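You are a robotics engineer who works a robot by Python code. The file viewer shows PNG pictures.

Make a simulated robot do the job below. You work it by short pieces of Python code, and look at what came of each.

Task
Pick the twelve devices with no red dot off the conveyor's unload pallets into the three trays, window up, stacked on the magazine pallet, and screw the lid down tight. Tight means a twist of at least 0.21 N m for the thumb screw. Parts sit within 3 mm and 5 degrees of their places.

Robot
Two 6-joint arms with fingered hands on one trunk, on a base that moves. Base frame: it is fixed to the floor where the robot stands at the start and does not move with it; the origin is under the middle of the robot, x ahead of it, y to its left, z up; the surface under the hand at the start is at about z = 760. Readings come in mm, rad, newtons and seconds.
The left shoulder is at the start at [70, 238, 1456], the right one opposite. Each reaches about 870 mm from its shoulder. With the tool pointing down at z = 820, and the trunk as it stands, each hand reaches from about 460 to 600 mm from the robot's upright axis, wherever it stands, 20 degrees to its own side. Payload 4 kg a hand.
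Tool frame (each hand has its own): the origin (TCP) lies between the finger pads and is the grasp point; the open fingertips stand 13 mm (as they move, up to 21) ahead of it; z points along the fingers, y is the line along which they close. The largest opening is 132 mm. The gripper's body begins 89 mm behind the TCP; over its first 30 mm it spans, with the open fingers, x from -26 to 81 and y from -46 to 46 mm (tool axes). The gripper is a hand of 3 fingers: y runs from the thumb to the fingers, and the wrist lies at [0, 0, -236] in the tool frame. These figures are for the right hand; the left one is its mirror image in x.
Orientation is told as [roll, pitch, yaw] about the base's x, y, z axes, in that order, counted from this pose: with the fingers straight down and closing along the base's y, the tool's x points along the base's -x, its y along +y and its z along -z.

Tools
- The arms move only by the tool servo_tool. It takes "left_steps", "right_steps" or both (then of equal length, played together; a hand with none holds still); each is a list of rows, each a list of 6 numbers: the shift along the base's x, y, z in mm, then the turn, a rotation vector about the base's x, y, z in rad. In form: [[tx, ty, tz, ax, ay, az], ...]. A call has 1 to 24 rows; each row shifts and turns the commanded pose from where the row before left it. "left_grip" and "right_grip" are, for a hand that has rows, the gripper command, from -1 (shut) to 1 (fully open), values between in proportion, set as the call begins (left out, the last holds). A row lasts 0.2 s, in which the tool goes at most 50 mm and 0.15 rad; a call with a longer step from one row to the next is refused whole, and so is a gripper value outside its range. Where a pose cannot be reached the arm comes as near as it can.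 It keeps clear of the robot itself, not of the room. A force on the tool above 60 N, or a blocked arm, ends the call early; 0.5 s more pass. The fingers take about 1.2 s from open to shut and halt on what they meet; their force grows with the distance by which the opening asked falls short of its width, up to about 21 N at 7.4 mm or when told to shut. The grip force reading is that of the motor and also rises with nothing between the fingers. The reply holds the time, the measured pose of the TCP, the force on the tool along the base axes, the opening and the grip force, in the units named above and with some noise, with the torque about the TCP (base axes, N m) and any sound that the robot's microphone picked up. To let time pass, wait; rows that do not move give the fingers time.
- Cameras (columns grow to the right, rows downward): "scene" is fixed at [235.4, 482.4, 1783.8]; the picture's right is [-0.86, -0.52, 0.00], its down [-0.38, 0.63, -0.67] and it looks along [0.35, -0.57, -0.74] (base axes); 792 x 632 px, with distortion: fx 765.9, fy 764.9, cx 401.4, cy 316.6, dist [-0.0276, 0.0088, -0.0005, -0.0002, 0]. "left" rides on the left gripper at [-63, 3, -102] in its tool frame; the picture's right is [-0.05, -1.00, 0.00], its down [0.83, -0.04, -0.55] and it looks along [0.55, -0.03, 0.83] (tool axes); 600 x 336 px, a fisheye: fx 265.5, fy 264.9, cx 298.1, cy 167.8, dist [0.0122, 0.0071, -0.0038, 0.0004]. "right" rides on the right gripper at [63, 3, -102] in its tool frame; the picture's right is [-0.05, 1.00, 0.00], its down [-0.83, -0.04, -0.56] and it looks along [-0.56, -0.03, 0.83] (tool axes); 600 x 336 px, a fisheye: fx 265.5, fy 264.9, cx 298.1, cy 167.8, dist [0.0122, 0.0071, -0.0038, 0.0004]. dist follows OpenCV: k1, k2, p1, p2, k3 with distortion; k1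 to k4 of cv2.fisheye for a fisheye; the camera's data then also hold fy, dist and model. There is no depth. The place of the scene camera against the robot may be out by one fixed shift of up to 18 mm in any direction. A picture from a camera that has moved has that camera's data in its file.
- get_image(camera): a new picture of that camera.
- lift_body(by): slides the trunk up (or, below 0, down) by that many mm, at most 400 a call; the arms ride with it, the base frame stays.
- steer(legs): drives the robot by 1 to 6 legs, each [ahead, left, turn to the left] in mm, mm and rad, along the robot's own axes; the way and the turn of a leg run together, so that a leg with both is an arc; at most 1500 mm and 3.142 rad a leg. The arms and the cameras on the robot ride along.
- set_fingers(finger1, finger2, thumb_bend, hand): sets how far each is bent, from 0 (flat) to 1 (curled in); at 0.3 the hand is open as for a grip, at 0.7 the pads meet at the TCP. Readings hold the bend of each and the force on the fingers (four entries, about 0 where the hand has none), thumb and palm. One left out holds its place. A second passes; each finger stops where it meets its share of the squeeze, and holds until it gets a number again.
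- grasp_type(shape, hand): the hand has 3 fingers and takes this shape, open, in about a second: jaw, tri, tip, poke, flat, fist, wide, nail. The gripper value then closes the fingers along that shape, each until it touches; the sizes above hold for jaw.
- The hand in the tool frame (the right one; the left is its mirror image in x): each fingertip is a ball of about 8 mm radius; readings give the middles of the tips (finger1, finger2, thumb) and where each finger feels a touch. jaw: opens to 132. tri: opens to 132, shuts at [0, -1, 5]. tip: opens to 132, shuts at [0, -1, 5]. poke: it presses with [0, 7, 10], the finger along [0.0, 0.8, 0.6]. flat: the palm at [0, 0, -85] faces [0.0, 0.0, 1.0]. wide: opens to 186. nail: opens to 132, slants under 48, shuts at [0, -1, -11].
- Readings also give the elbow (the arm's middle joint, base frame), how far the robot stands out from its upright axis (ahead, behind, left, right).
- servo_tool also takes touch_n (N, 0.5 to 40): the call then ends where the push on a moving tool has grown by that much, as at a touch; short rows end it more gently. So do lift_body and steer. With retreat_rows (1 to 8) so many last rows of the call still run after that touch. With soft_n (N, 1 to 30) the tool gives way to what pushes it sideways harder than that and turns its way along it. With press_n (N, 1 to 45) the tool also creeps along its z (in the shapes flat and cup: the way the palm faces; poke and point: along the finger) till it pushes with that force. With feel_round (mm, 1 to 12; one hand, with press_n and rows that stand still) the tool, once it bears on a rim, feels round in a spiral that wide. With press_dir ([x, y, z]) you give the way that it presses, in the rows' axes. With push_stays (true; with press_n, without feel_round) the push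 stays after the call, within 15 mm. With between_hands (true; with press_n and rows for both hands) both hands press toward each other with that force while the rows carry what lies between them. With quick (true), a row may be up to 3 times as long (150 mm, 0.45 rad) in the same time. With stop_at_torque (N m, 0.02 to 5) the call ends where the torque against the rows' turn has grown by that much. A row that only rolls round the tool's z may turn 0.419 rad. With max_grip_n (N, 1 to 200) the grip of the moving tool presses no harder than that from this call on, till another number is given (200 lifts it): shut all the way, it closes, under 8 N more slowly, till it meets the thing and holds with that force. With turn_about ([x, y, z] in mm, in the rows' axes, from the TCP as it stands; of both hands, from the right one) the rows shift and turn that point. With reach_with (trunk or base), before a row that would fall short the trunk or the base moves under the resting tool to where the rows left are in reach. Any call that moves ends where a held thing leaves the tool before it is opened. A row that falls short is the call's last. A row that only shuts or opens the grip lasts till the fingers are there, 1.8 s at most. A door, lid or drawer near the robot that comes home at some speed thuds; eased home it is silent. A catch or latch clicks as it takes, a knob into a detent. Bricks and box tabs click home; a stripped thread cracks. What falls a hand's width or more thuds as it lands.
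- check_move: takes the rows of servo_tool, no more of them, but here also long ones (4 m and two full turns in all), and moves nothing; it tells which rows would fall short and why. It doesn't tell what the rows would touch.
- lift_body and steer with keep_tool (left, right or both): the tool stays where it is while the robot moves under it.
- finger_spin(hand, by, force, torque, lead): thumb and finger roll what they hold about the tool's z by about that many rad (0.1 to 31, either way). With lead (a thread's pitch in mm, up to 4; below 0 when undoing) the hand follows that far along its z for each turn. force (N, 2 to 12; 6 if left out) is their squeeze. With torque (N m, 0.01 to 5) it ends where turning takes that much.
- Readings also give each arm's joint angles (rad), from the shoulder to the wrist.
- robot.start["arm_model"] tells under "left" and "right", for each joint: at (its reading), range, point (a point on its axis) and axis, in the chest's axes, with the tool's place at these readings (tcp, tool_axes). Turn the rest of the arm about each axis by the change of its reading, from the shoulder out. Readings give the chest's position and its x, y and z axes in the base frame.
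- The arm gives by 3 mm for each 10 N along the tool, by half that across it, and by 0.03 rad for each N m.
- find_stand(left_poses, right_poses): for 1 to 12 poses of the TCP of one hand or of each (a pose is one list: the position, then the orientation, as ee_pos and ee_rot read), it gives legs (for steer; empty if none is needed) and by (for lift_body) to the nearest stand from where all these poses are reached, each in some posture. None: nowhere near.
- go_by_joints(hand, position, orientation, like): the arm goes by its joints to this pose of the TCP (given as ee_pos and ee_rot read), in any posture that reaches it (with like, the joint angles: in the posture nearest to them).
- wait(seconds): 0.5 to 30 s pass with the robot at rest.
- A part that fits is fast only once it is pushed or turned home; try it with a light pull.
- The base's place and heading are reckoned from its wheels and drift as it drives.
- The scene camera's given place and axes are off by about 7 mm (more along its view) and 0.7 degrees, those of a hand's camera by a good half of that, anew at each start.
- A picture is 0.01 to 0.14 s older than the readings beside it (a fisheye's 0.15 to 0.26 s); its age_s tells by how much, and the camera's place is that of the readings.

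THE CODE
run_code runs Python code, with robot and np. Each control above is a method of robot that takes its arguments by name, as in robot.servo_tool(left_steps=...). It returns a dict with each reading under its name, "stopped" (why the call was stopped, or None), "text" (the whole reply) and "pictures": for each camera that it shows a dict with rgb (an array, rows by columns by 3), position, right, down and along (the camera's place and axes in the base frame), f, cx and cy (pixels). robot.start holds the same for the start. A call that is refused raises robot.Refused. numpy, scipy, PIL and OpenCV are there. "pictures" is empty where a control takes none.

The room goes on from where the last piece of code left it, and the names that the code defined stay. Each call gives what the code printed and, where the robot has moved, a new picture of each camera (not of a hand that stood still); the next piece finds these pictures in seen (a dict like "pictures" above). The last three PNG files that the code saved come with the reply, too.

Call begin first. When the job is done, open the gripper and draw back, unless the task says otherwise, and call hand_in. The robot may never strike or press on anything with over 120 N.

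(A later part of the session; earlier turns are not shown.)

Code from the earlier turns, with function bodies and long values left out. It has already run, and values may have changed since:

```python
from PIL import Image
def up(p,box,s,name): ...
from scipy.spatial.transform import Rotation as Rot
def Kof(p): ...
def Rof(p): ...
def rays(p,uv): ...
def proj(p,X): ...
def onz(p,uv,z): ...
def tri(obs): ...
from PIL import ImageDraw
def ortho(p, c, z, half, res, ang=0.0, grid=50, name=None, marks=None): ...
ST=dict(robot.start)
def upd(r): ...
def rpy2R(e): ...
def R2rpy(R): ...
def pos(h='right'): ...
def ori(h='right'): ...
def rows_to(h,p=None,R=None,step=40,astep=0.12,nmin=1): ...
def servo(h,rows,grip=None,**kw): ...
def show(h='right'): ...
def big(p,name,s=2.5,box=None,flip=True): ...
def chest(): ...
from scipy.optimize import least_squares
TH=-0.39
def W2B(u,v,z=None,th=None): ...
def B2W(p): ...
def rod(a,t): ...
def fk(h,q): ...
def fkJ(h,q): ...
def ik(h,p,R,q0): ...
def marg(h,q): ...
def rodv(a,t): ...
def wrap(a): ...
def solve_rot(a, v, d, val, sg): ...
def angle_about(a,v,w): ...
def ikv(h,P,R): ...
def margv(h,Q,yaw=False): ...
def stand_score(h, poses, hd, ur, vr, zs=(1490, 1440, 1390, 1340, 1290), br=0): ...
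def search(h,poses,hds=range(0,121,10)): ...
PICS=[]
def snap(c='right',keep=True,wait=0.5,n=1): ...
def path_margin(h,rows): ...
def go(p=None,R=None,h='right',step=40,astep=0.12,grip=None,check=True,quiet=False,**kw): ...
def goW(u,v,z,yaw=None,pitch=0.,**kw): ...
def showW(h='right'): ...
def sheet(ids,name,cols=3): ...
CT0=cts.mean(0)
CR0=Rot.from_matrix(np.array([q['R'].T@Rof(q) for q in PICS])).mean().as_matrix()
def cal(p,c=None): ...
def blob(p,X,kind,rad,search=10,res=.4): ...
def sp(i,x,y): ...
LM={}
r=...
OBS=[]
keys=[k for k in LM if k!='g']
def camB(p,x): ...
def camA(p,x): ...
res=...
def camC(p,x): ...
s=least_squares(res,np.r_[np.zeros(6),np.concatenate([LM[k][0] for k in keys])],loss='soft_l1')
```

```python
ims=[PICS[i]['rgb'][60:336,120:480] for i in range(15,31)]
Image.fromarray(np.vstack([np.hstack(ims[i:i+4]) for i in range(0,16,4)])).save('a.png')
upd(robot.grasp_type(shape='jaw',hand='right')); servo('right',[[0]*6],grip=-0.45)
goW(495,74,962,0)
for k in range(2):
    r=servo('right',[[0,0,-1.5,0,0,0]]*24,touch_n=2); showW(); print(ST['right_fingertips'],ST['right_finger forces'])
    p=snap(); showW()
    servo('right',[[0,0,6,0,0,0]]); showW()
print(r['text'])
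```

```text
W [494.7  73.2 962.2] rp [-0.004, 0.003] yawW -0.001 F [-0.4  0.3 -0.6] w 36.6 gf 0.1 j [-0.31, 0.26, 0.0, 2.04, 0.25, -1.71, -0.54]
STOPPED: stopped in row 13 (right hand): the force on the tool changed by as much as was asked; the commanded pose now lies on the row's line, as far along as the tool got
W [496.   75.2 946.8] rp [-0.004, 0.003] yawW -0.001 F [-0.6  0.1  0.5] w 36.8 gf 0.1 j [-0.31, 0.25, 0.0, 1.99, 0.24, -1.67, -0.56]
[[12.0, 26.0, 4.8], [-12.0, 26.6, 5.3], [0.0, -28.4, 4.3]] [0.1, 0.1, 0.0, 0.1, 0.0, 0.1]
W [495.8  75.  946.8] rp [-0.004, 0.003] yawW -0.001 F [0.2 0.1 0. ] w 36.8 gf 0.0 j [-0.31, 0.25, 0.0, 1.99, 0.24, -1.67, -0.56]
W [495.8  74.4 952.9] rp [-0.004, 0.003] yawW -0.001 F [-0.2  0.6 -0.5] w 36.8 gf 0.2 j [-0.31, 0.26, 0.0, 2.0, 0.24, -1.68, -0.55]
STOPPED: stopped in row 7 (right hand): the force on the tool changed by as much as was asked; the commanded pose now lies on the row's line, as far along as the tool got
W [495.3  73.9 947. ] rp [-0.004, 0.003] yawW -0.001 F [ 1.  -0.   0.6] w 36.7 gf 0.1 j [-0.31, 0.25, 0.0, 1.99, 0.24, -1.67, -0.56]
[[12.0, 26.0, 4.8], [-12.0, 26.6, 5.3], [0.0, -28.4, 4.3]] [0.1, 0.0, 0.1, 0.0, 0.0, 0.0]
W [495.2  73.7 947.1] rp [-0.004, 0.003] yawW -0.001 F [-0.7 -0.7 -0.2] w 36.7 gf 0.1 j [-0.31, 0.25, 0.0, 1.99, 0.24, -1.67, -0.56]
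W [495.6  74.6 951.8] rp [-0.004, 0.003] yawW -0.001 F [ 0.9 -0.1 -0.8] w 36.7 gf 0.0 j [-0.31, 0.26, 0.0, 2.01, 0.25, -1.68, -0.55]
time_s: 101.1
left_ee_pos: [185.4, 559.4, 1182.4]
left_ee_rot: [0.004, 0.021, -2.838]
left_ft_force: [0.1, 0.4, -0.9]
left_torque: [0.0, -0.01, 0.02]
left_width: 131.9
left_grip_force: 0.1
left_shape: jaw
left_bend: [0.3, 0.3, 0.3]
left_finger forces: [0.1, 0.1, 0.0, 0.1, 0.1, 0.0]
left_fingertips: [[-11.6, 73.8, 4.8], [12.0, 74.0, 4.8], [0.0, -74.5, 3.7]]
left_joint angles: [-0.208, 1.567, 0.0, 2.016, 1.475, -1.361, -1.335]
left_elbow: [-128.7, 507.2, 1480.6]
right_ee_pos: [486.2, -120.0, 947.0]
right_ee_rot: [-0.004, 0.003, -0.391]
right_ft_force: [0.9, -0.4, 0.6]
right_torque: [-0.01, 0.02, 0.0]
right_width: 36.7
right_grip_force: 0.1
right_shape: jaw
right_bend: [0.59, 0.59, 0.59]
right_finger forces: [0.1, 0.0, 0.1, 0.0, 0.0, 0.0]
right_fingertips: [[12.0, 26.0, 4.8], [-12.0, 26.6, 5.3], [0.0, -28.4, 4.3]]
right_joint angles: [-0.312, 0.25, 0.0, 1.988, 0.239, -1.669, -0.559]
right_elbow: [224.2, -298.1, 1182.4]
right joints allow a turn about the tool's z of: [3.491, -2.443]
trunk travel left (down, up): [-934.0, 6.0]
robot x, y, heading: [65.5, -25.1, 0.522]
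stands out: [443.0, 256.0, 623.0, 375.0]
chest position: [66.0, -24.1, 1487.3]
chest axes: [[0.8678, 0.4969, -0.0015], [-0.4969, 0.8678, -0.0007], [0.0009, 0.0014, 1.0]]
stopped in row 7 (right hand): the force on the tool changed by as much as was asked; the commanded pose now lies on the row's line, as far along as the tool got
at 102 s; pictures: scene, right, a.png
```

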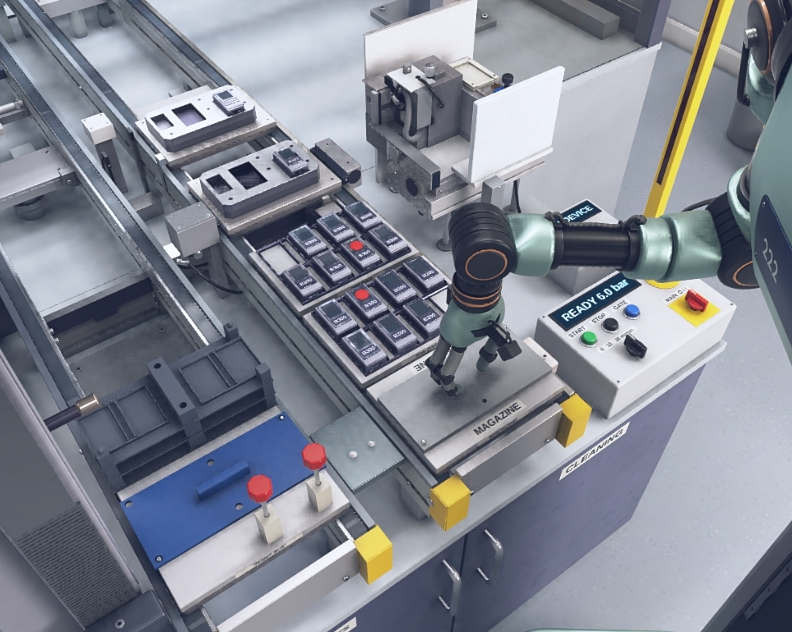

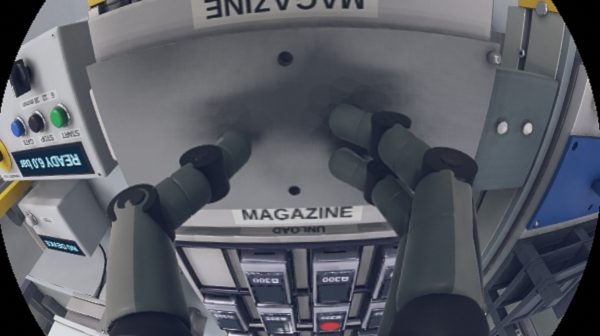

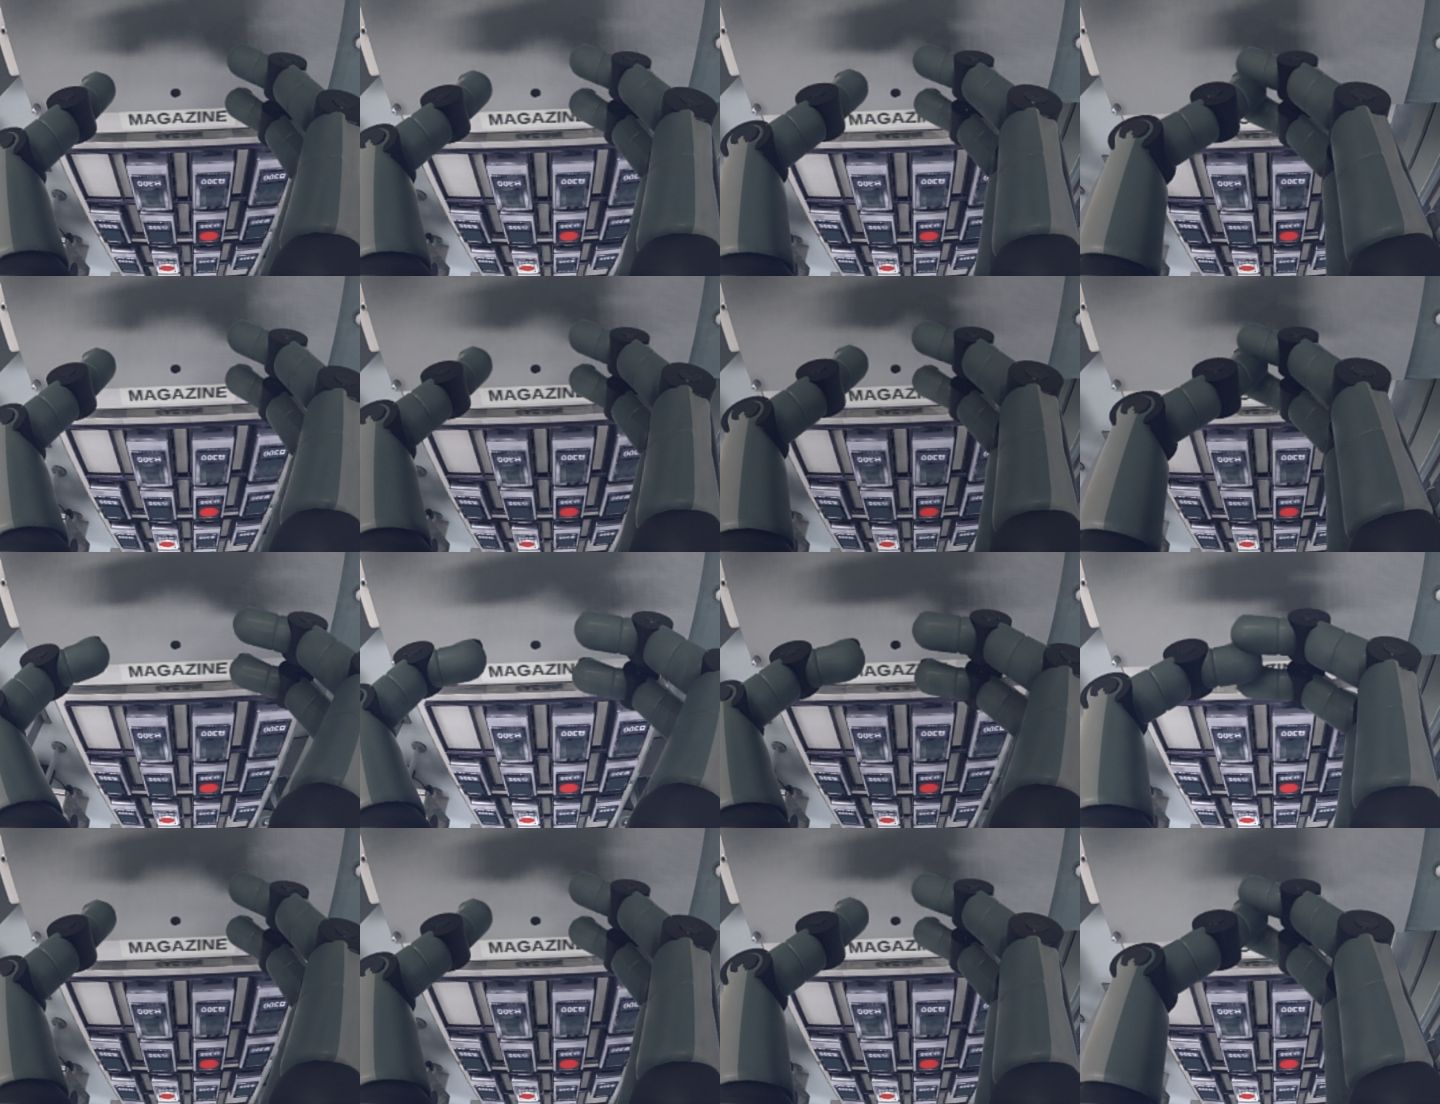

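```python
ZP=933.8
def res2(x): return np.r_[res(x),(x[8]-ZP)*5]
cf=camC
s=least_squares(res2,s.x,loss='soft_l1'); XC=s.x[:6].copy(); print(XC,np.sqrt(np.mean(s.fun**2)))
MAP={k:s.x[6+3*i:9+3*i].copy() for i,k in enumerate(keys)}
for k in MAP: print(k,B2W(MAP[k]))
def C(p):
    if isinstance(p,(int,np.integer)): p=PICS[p]
    return p.get('fix') or camC(p,XC)
q=camB(dict(position=CT0,right=CR0[:,0],down=CR0[:,1],along=CR0[:,2]),XC); CT=q['position']; CR=Rof(q); print(CT,CR)
def orthoW(p,u,v,z,half,res,name,grid=10,gain=1.,pts=None,lines=None):
    hu,hv=(half,half) if np.isscalar(half) else half
    im=ortho(p,W2B(u,v),z,(hu,hv),res,TH)
    im=np.clip(im.astype(float)*gain,0,255).astype(np.uint8)
    I=Image.fromarray(im); d=ImageDraw.Draw(I)
    px=lambda a,b:((v+hv-b)/res-.5,(u+hu-a)/res-.5)
    if grid:
        gu=np.arange(np.ceil((u-hu)/grid)*grid,u+hu,grid); gv=np.arange(np.ceil((v-hv)/grid)*grid,v+hv,grid)
        for g in gu: r=px(g,0)[1]; d.line([(0,r),(8,r)],fill=(255,255,0)); d.text((10,r-5),'%g'%g,fill=(255,255,0))
        for g in gv: r=px(0,g)[0]; d.line([(r,0),(r,8)],fill=(255,255,0)); d.text((r-8,10),'%g'%g,fill=(255,255,0))
        for g in gu:
            for h in gv: x,y=px(g,h); d.line([(x-1,y),(x+1,y)],fill=(255,255,0)); d.line([(x,y-1),(x,y+1)],fill=(255,255,0))
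    for L in (lines or []): d.line([px(a,b) for a,b in L],fill=(0,255,0))
    for a,b in (pts or []): x,y=px(a,b); d.line([(x-5,y),(x+5,y)],fill=(255,0,255)); d.line([(x,y-5),(x,y+5)],fill=(255,0,255))
    if name: I.save(name)
    return np.array(I)
orthoW(C(9),680,70,944.6,(100,130),0.2,'a.png',gain=1.3)
orthoW(C(8),660,70,944.6,(100,130),0.2,'b.png',gain=1.3)
orthoW(C(32),500,74,ZP,(90,150),0.22,'c.png')
```

```text
[ 3.73  4.93 -1.64  1.28  0.14 -6.23] 0.46488241082864323
h1 [532.39  73.58 933.8 ]
h2 [456.07  73.62 933.71]
r1 [709.69 100.5  944.49]
r2 [804.95  46.34 944.61]
b1 [502.84 227.32 910.4 ]
b2 [502.9  256.44 910.56]
[  59.8     6.58 -105.86] [[-0.05 -0.83 -0.55]
 [ 1.   -0.04 -0.03]
 [ 0.   -0.55  0.83]]
at 102 s; pictures: a.png, b.png, c.png
```

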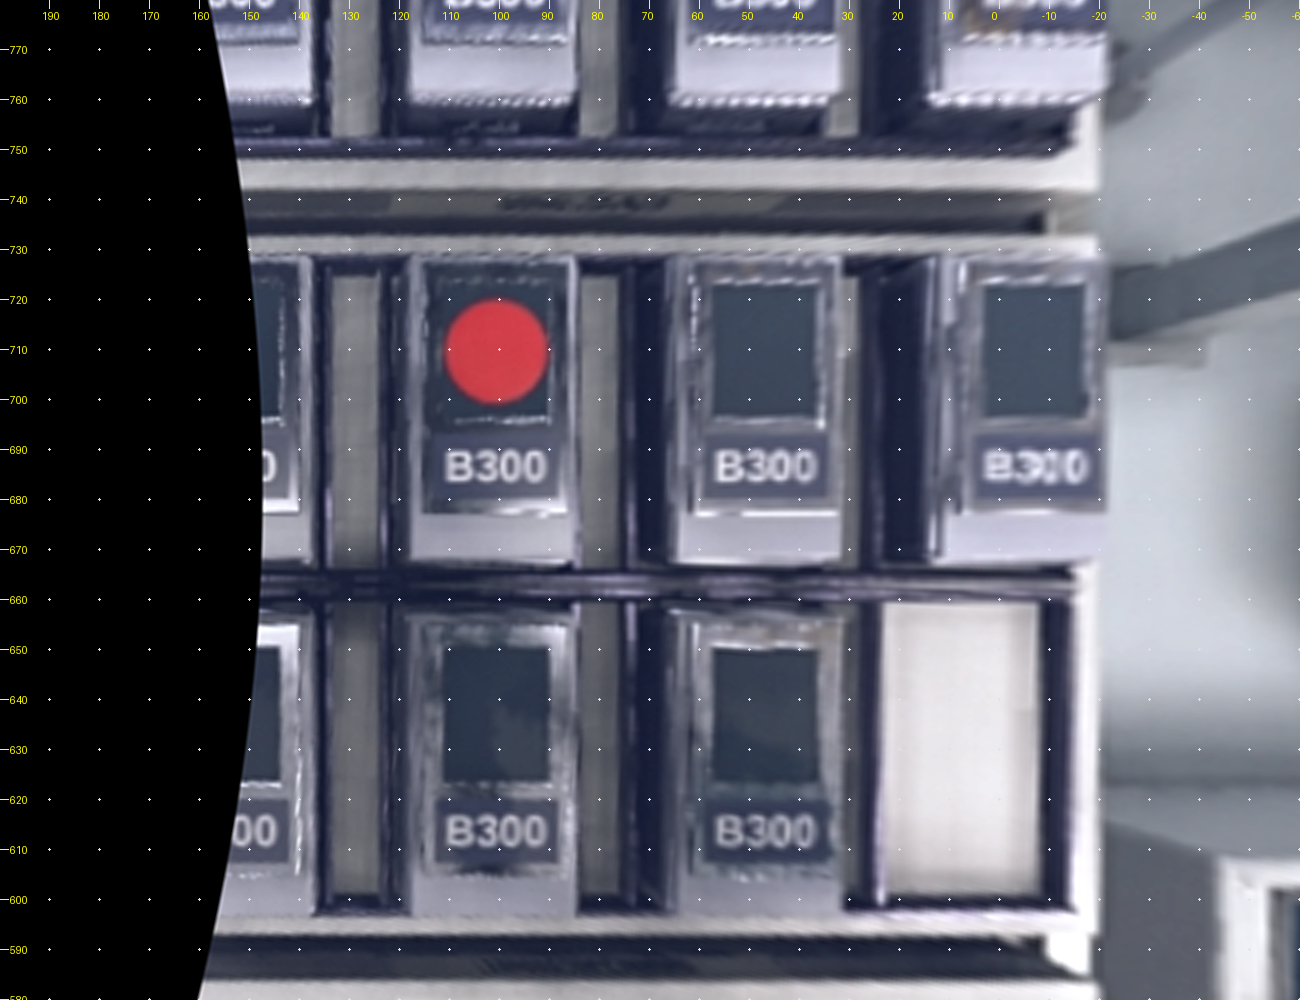

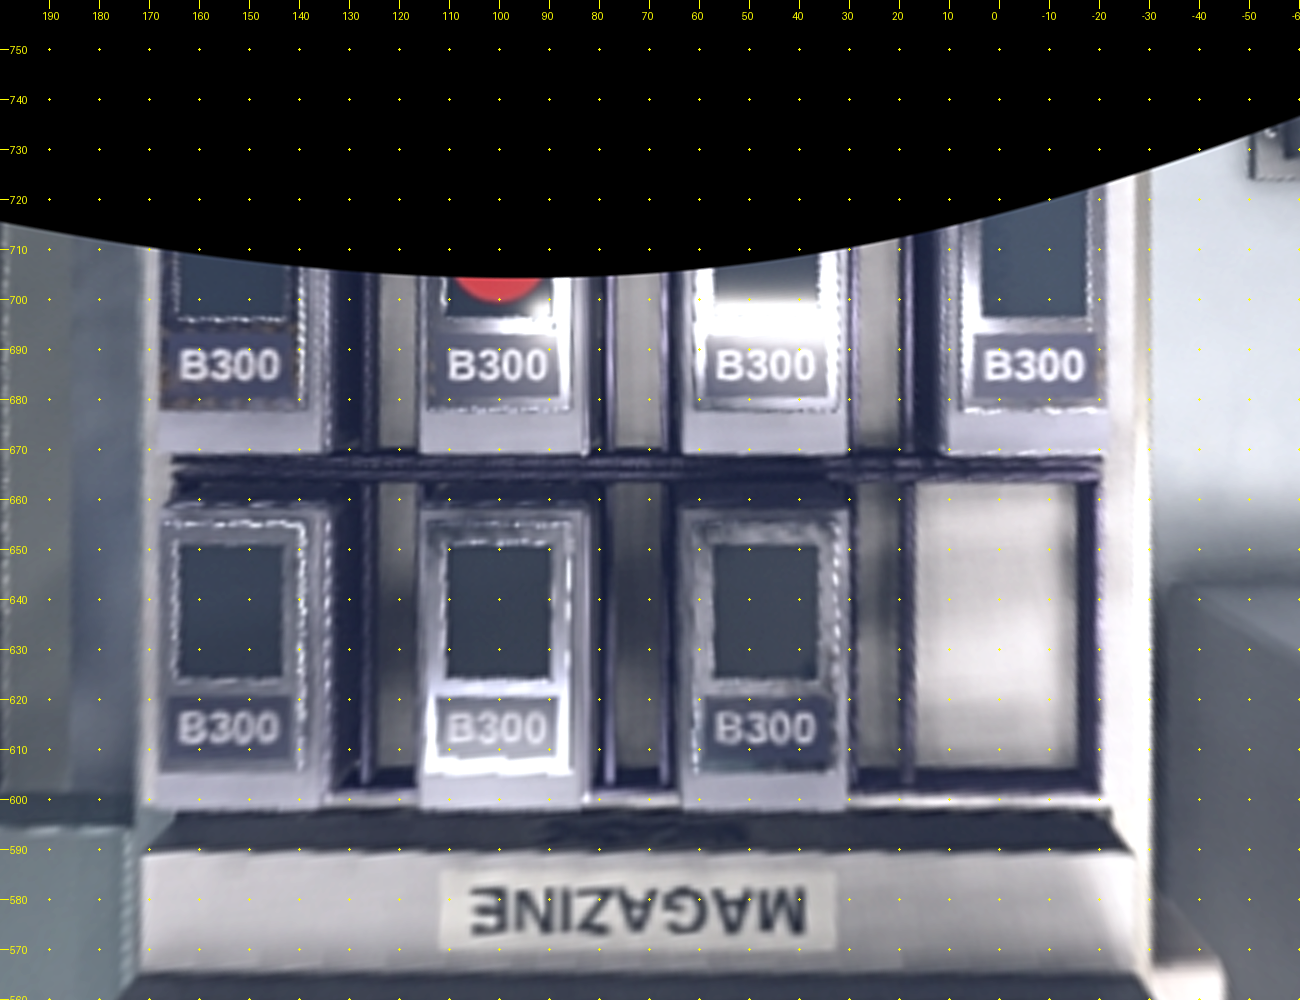

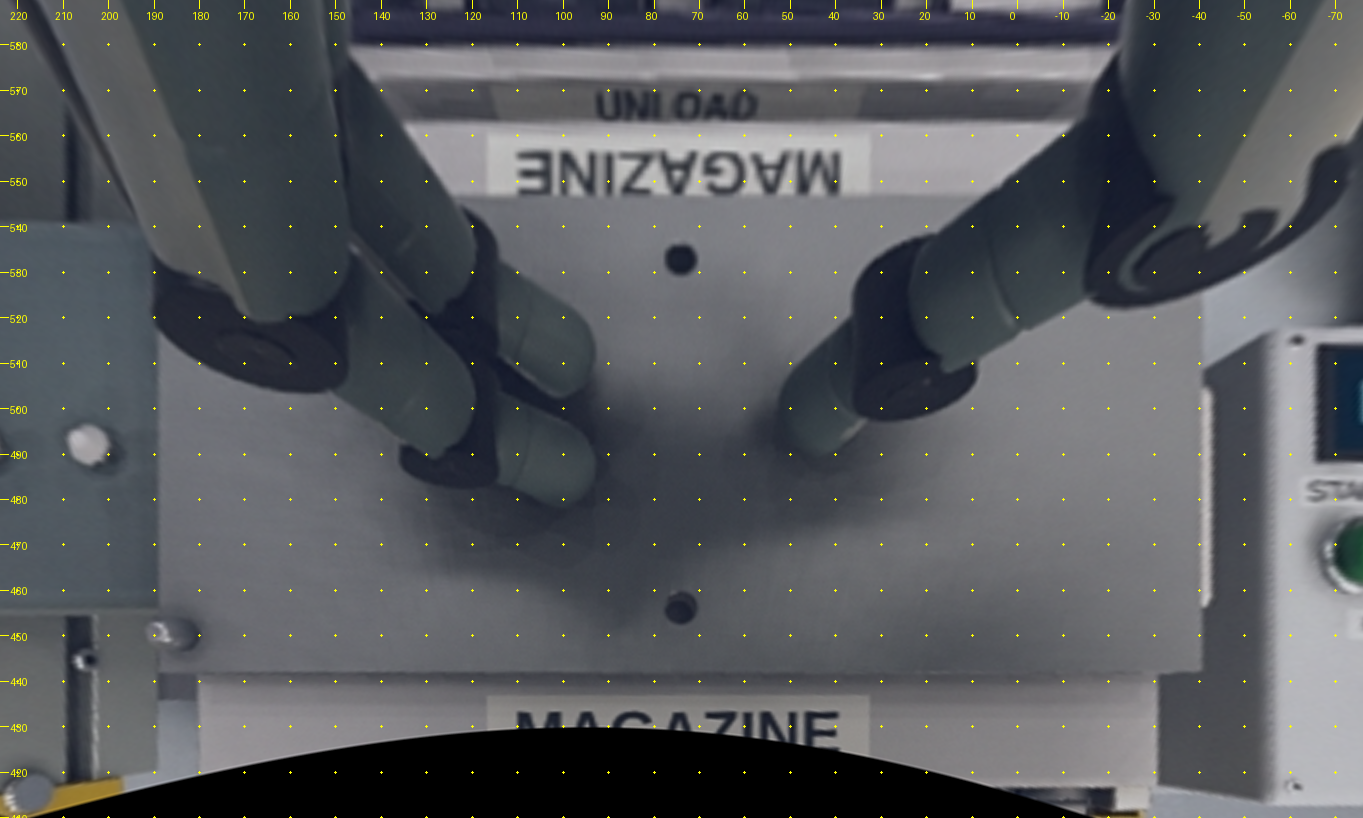

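```python
servo('right',[[0,0,40,0,0,0]]); upd(robot.grasp_type(shape='wide',hand='right'))
goW(600,150,1070,0.8)
n0=len(PICS)
for u,v,z,y in [(660,290,1055,1.57),(670,320,1050,1.57),(620,330,1070,0.8),(580,370,1075,0.0),(560,340,1080,1.0),(540,300,1080,1.9)]:
    try: goW(u,v,z,y); snap(n=3)
    except RuntimeError: pass
print(n0,len(PICS)); sheet(range(n0,len(PICS)),'a.png')
```

```text
W [ 599.   150.5 1067.6] rp [-0.001, 0.0] yawW 0.801 F [ 0.  -0.5 -0.5] w 185.0 gf 0.0 j [0.15, 0.36, 0.0, 1.88, 0.4, -2.01, -1.34]
W [ 659.   289.  1056.9] rp [0.005, 0.002] yawW 1.574 F [ 0.6 -0.1  0.8] w 185.0 gf 0.1 j [0.61, 0.11, 0.0, 1.22, 0.1, -1.83, -2.27]
W [ 670.9  320.6 1048.7] rp [-0.004, -0.004] yawW 1.572 F [ 0.4  0.4 -0.4] w 185.0 gf 0.0 j [0.72, 0.08, 0.0, 1.01, 0.06, -1.72, -2.28]
W [ 619.5  329.9 1071. ] rp [0.002, 0.0] yawW 0.797 F [-0.2  0.3 -0.1] w 185.0 gf 0.0 j [0.63, -0.01, 0.0, 1.24, -0.0, -1.86, -1.46]
W [ 579.4  369.1 1075.1] rp [-0.001, 0.002] yawW -0.002 F [ 0.4  0.6 -0.8] w 185.0 gf 0.0 j [0.66, -0.13, 0.0, 1.18, -0.1, -1.84, -0.61]
W [ 558.   340.2 1077.9] rp [-0.005, 0.003] yawW 0.999 F [-0.1 -0.5 -0.1] w 185.0 gf 0.0 j [0.55, -0.15, 0.0, 1.38, -0.14, -1.93, -1.63]
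W [ 540.4  300.4 1079.7] rp [0.005, 0.0] yawW 1.904 F [-0.3  0.1 -0.2] w 185.0 gf 0.1 j [0.42, -0.14, 0.0, 1.59, -0.14, -2.01, -2.57]
33 39
at 120 s; pictures: scene, right, a.png
```

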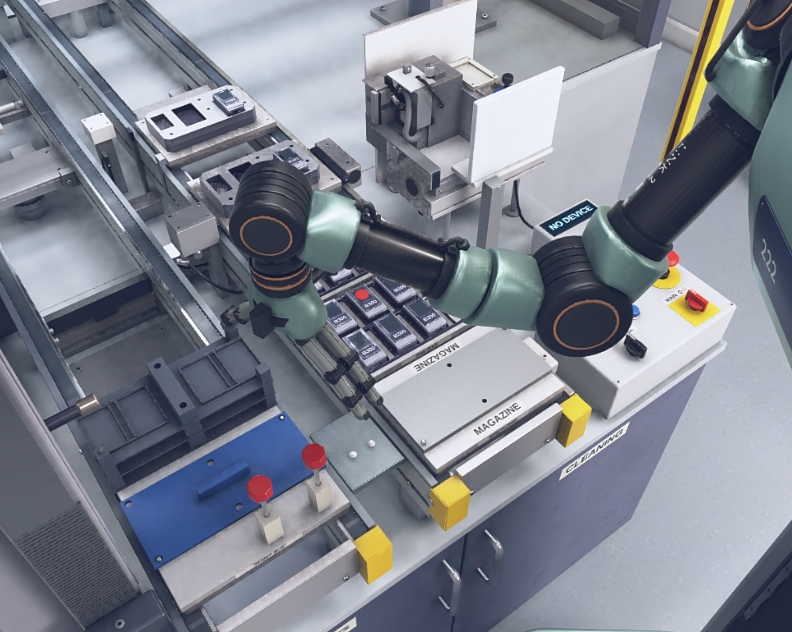

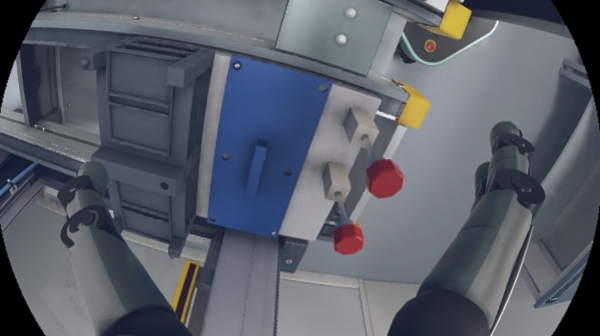

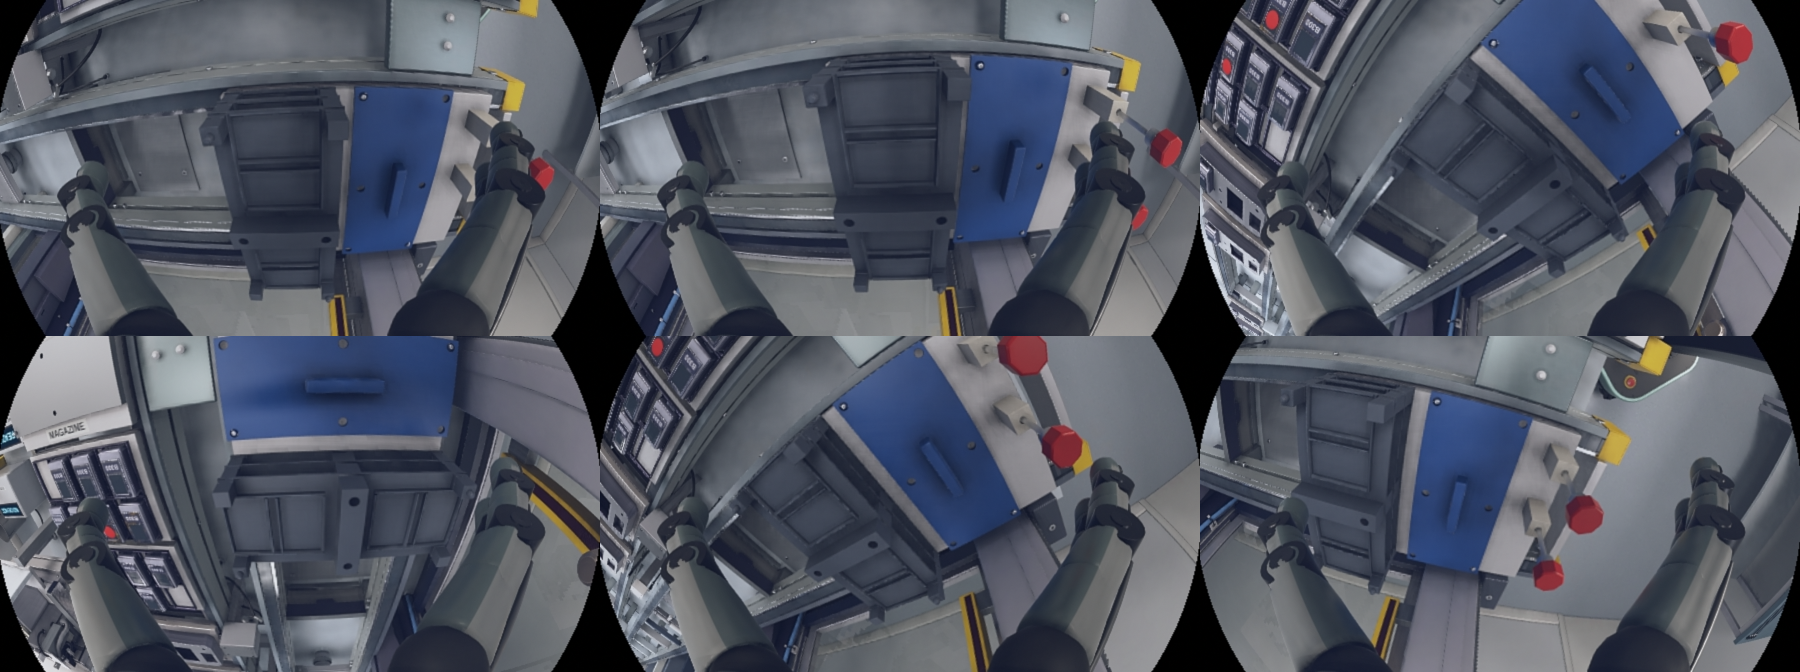

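```python
def sp(i,x,y): return (C(i),(x%600,y%336))
def T(name,obs):
    X,e=tri([sp(*o) for o in obs]); print(name,B2W(X),np.round(np.linalg.norm(e,axis=1),1)); return X
th1=T('tray hole far',[(33,243,240),(34,853,220),(35,1492,228),(36,348,566),(37,815,573)])
th2=T('tray hole near',[(33,326,240),(34,943,221),(35,1556,184),(36,355,502),(37,873,544),(38,1364,521)])
lh1=T('lid hole far',[(33,361,189),(34,976,170),(35,1561,115),(36,343,421),(37,898,483),(38,1425,493)])
lh2=T('lid hole near',[(33,423,185),(34,1038,166),(35,1630,67),(36,343,344),(37,972,446),(38,1489,509)])
def refine(X,ids,kind,rad,search=6):
    for it in range(2):
        obs=[]
        for i in ids:
            b=blob(C(i),X,kind,rad,search)
            if b is not None and b[1]>10: obs.append((C(i),b[0])); rr=b[2]
        X,e=tri(obs)
    print(B2W(X),len(obs),np.round(np.linalg.norm(e,axis=1),1),'rad %.1f'%rr); return X
th1=refine(th1,range(33,38),'dark',3.7); th2=refine(th2,range(33,39),'dark',3.7)
s1=T('screw R',[(35,1734,41),(37,1022,352),(38,1584,513),(34,1166,147)])
s2=T('screw L',[(37,1062,445),(38,1548,574)])
orthoW(C(34),685,420,th1[2]-20,(70,135),0.2,'a.png',gain=2)
orthoW(C(36),685,420,th1[2]-20,(70,135),0.2,'b.png',gain=2)
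orthoW(C(34),685,420,th1[2],(70,135),0.2,'c.png',gain=2)
```

```text
tray hole far [ 711.69  413.5  1003.1 ] [0.9 3.4 0.5 2.8 1.6]
tray hole near [ 636.18  415.79 1002.95] [0.4 0.7 0.9 2.2 1.  0.8]
lid hole far [594.5  408.45 938.53] [1.7 2.2 9.3 8.7 6.6 4.8]
lid hole near [514.98 415.93 929.83] [1.8 1.6 1.1 1.7 0.5 1.5]
[ 712.98  415.24 1002.58] 5 [0.7 0.2 0.4 0.7 0.6] rad 4.2
[ 636.8   415.66 1002.41] 6 [0.6 0.6 0.7 1.1 0.5 0.8] rad 4.4
screw R [ 483.89  332.23 1062.77] [86.6 27.1 28.7 26.2]
screw L [ 460.07  402.14 1030.82] [0.2 0.2]
at 120 s; pictures: a.png, b.png, c.png
```

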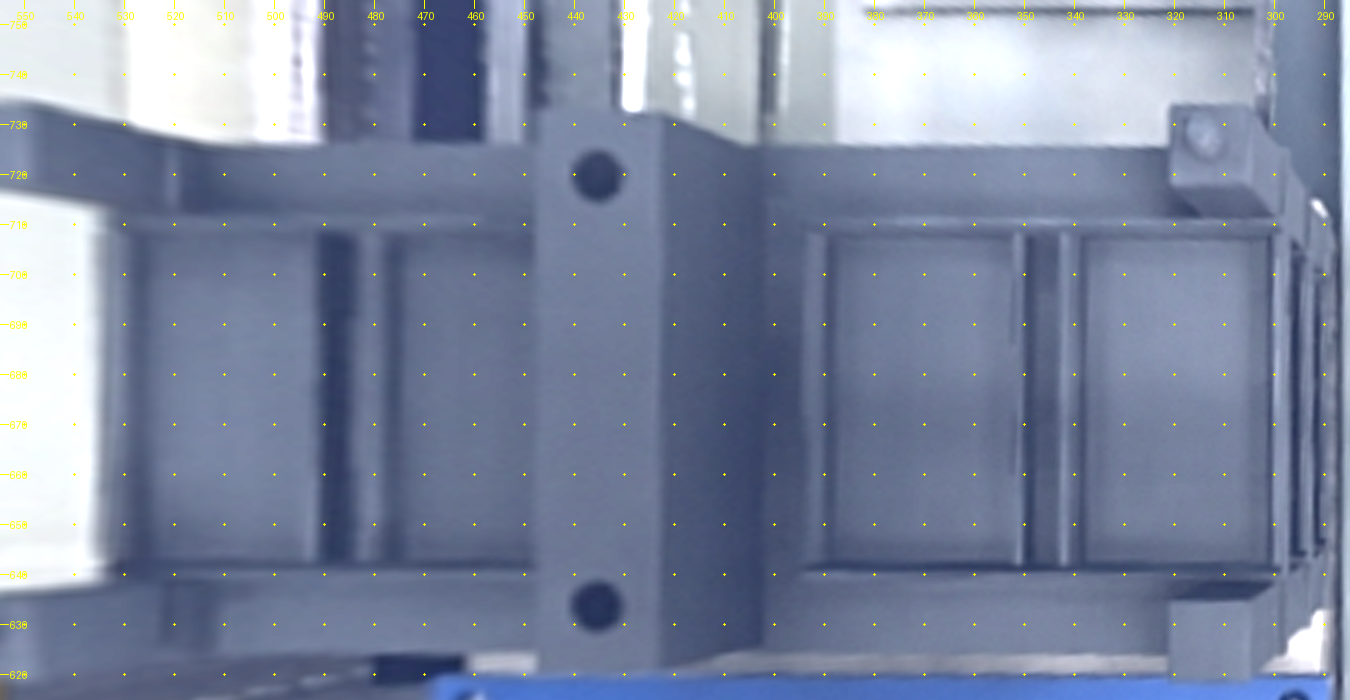

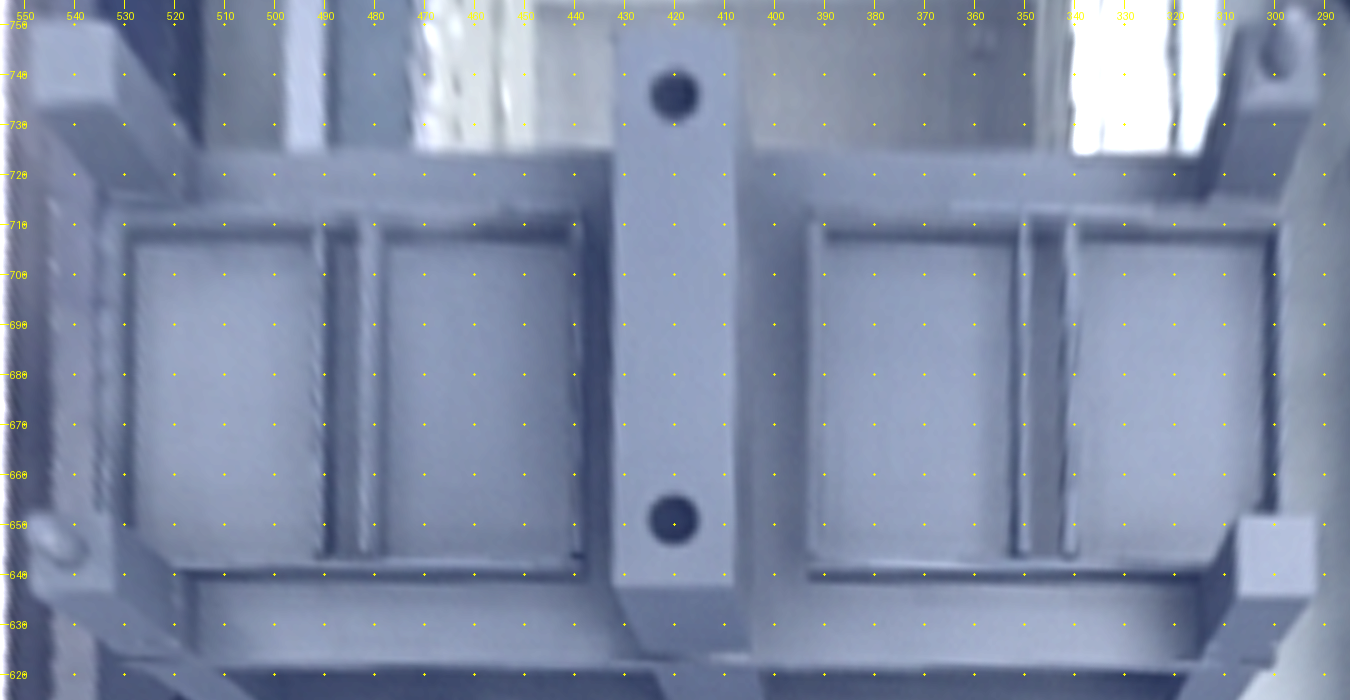

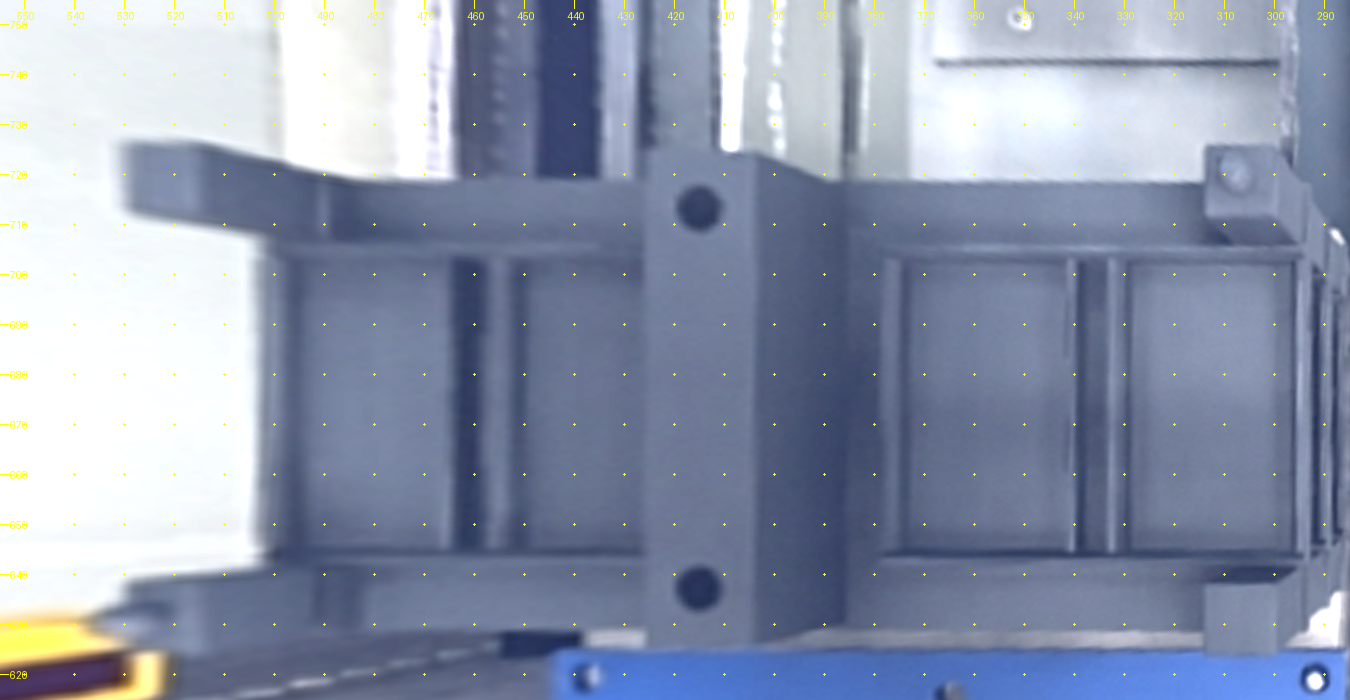

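```python
lh1=T('lid hole far',[(33,361,189),(34,976,170),(36,343,421),(37,898,483),(38,1425,493)][:3])
s1=T('screw R',[(35,1734,41),(37,1022,352),(38,1584,513)][1:])
orthoW(C(36),555,415,925,(75,135),0.2,'a.png',gain=1.5)
orthoW(C(38),530,415,925,(100,135),0.2,'b.png',gain=1.5)
a=Image.fromarray(PICS[38]['rgb']).crop((300,90,440,270)).resize((700,900),Image.BICUBIC)
b=Image.fromarray(PICS[34]['rgb']).crop((460,60,600,240)).resize((700,900),Image.BICUBIC)
Image.fromarray(np.hstack([a,b])).save('c.png')
```

```text
lid hole far [590.85 415.77 930.82] [0.7 0.5 0.2]
screw R [ 460.22  332.53 1030.46] [0.4 0.3]
at 120 s; pictures: a.png, b.png, c.png
```

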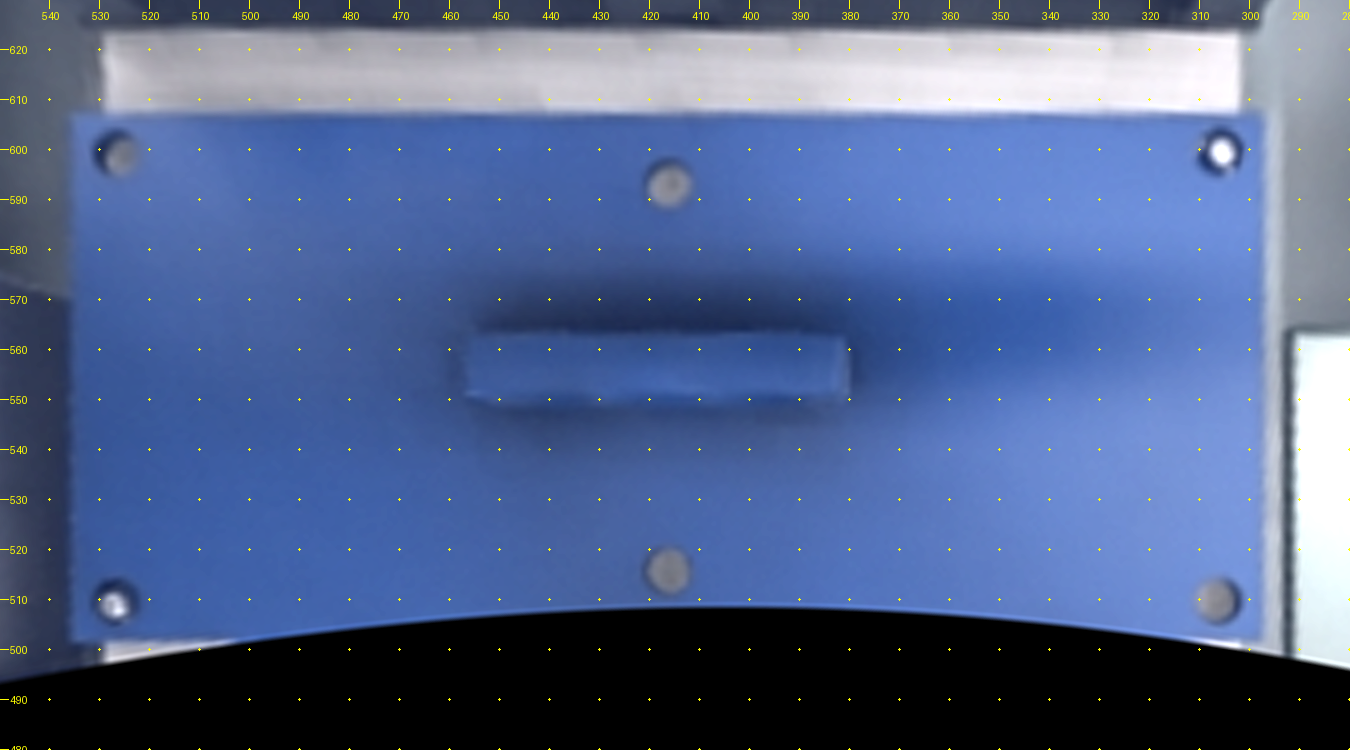

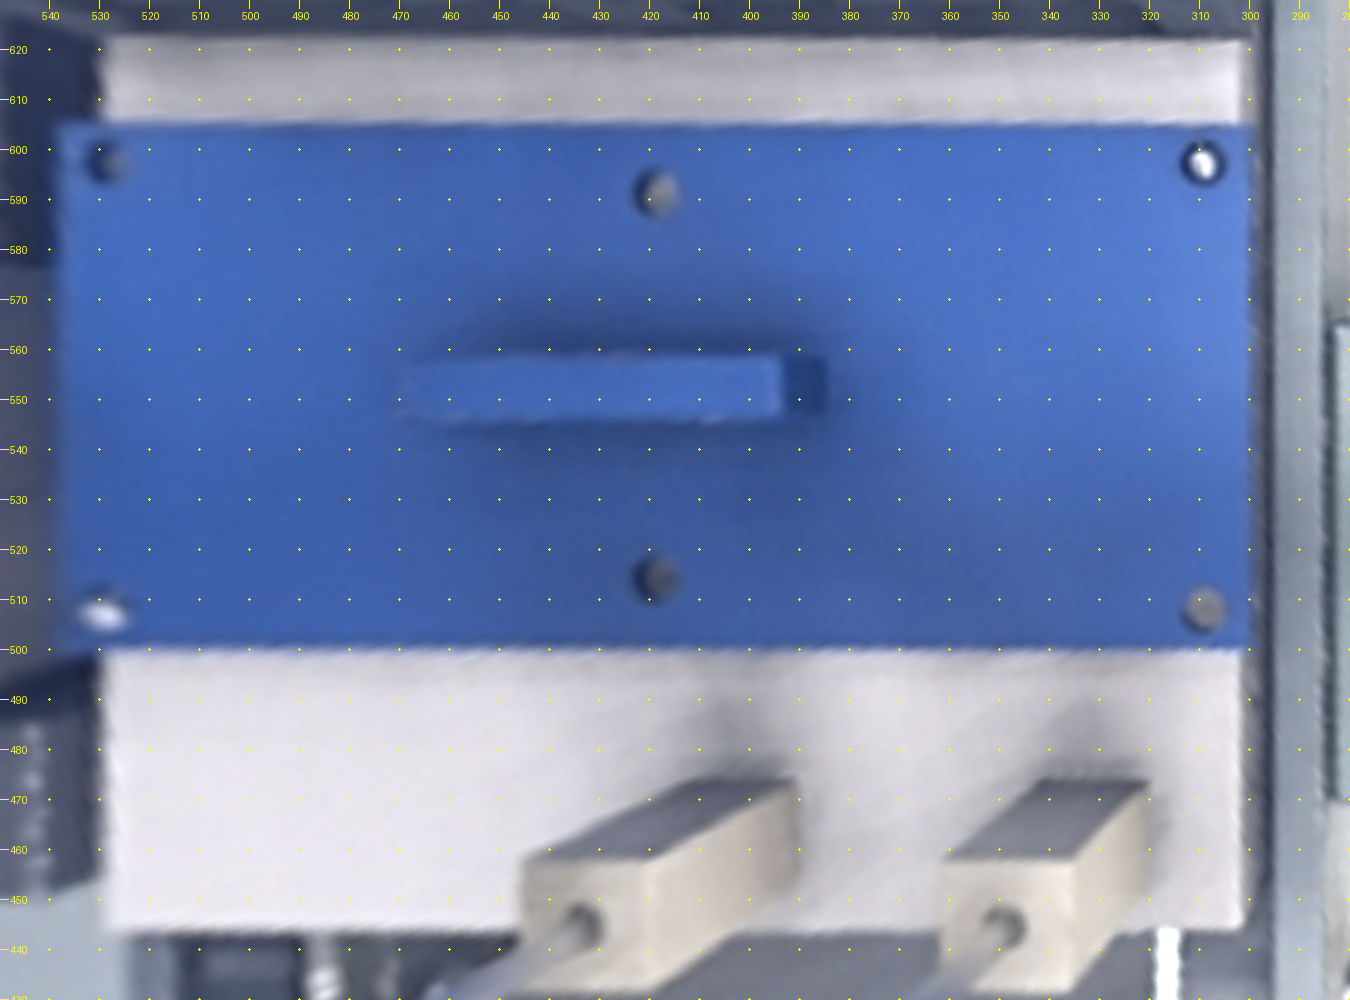

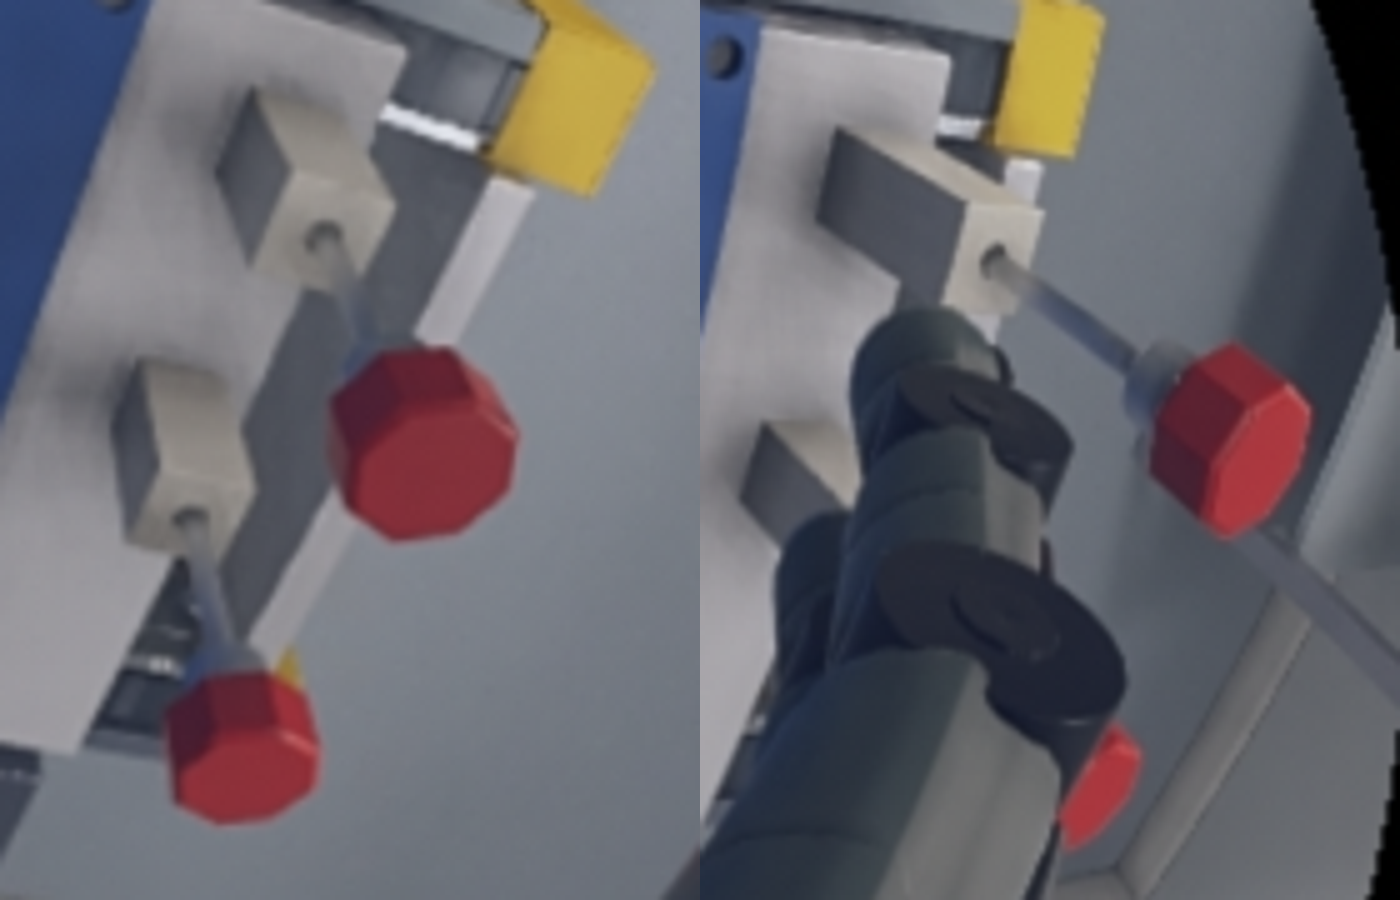

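```python
dev=[[(u,v,945),(u,v,995)] for u,v in((628,154),(628,46),(699,-7),(795,154),(866,100),(866,-7))]
mag=[[(494,v,955),(494,v,1035)] for v in(-21,74,168)]
tr=[[(675,415,945),(675,415,1025)],[(494,74,955),(494,74,1035)]]
lid=[[(553,415,940),(553,415,1000),(600,330,1060)],[(494,74,1025),(494,74,1050)]]
scr=[[(460,332,1025),(460,332,1085)],[(460,402,1025),(460,402,1085)],[(456,74,1030),(456,74,1135)],[(532,74,1030),(532,74,1135)]]
for n,g in dict(all=dev+mag+tr,devmag=dev+mag,tr=tr).items():
    print(n); search('right',g,range(20,91,10))
```

```text
all
20 umax 119 best -0.03 u 119 v 240
30 umax 102 best 0.07 u 102 v 160
40 umax 95 best 0.05 u 95 v 80
50 umax 97 best 0.03 u 97 v 20
60 umax 109 best 0.01 u 89 v -40
70 umax 131 best -0.12 u 131 v -120
80 umax 160 best -1.00 u 160 v -600
90 umax 198 best -1.00 u 198 v -600
devmag
20 umax 119 best 0.06 u 119 v 240
30 umax 102 best 0.07 u 102 v 160
40 umax 95 best 0.05 u 95 v 80
50 umax 97 best 0.04 u 97 v 0
60 umax 109 best 0.04 u 69 v -100
70 umax 131 best 0.06 u 71 v -160
80 umax 160 best 0.10 u 80 v -220
90 umax 198 best 0.14 u 138 v -320
tr
20 umax 119 best 0.22 u 39 v 360
30 umax 102 best 0.23 u 82 v 260
40 umax 95 best 0.21 u 55 v 180
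50 umax 97 best 0.16 u 97 v 60
60 umax 109 best 0.16 u 69 v 20
70 umax 131 best 0.15 u 91 v -40
80 umax 160 best 0.14 u 140 v -120
90 umax 198 best 0.14 u 158 v -180
at 120 s; pictures: none, as the robot has not moved
```

```python
def drive(u,v,hd,turn_first=True):
    x,y,a=ST['robot x, y, heading']; tgt=W2B(u,v); a1=hd+TH; da=float(wrap(a1-a))
    aa=a1 if turn_first else a
    d=tgt-np.array([x,y]); leg=[float(np.cos(aa)*d[0]+np.sin(aa)*d[1]),float(-np.sin(aa)*d[0]+np.cos(aa)*d[1]),0.]
    legs=[[0,0,da],leg] if turn_first else [leg,[0,0,da]]
    legs=[l for l in legs if abs(l[0])+abs(l[1])+300*abs(l[2])>2]
    r=upd(robot.steer(legs=legs)); x,y,a=ST['robot x, y, heading']; print('base',B2W([x,y]),np.degrees(a-TH),r['stopped']); showW()
goW(570,270,1065,0.8)
drive(100,165,np.radians(30))
```

```text
W [ 570.4  269.3 1066.5] rp [0.0, 0.002] yawW 0.793 F [ 0.  -0.1 -0.5] w 185.0 gf 0.1 j [0.38, -0.02, 0.0, 1.61, -0.02, -1.99, -1.45]
base [84.44 97.85] 30.080284244368222 stopped in leg 2: the robot was blocked (no touch is felt); the commanded pose is now the measured one
W [ 652.   162.3 1066.6] rp [0.002, 0.002] yawW 0.415 F [-0.1  0.9  0.8] w 185.0 gf 0.0 j [0.38, -0.02, 0.0, 1.61, -0.02, -1.99, -1.46]
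at 130 s; pictures: scene, right, left
```

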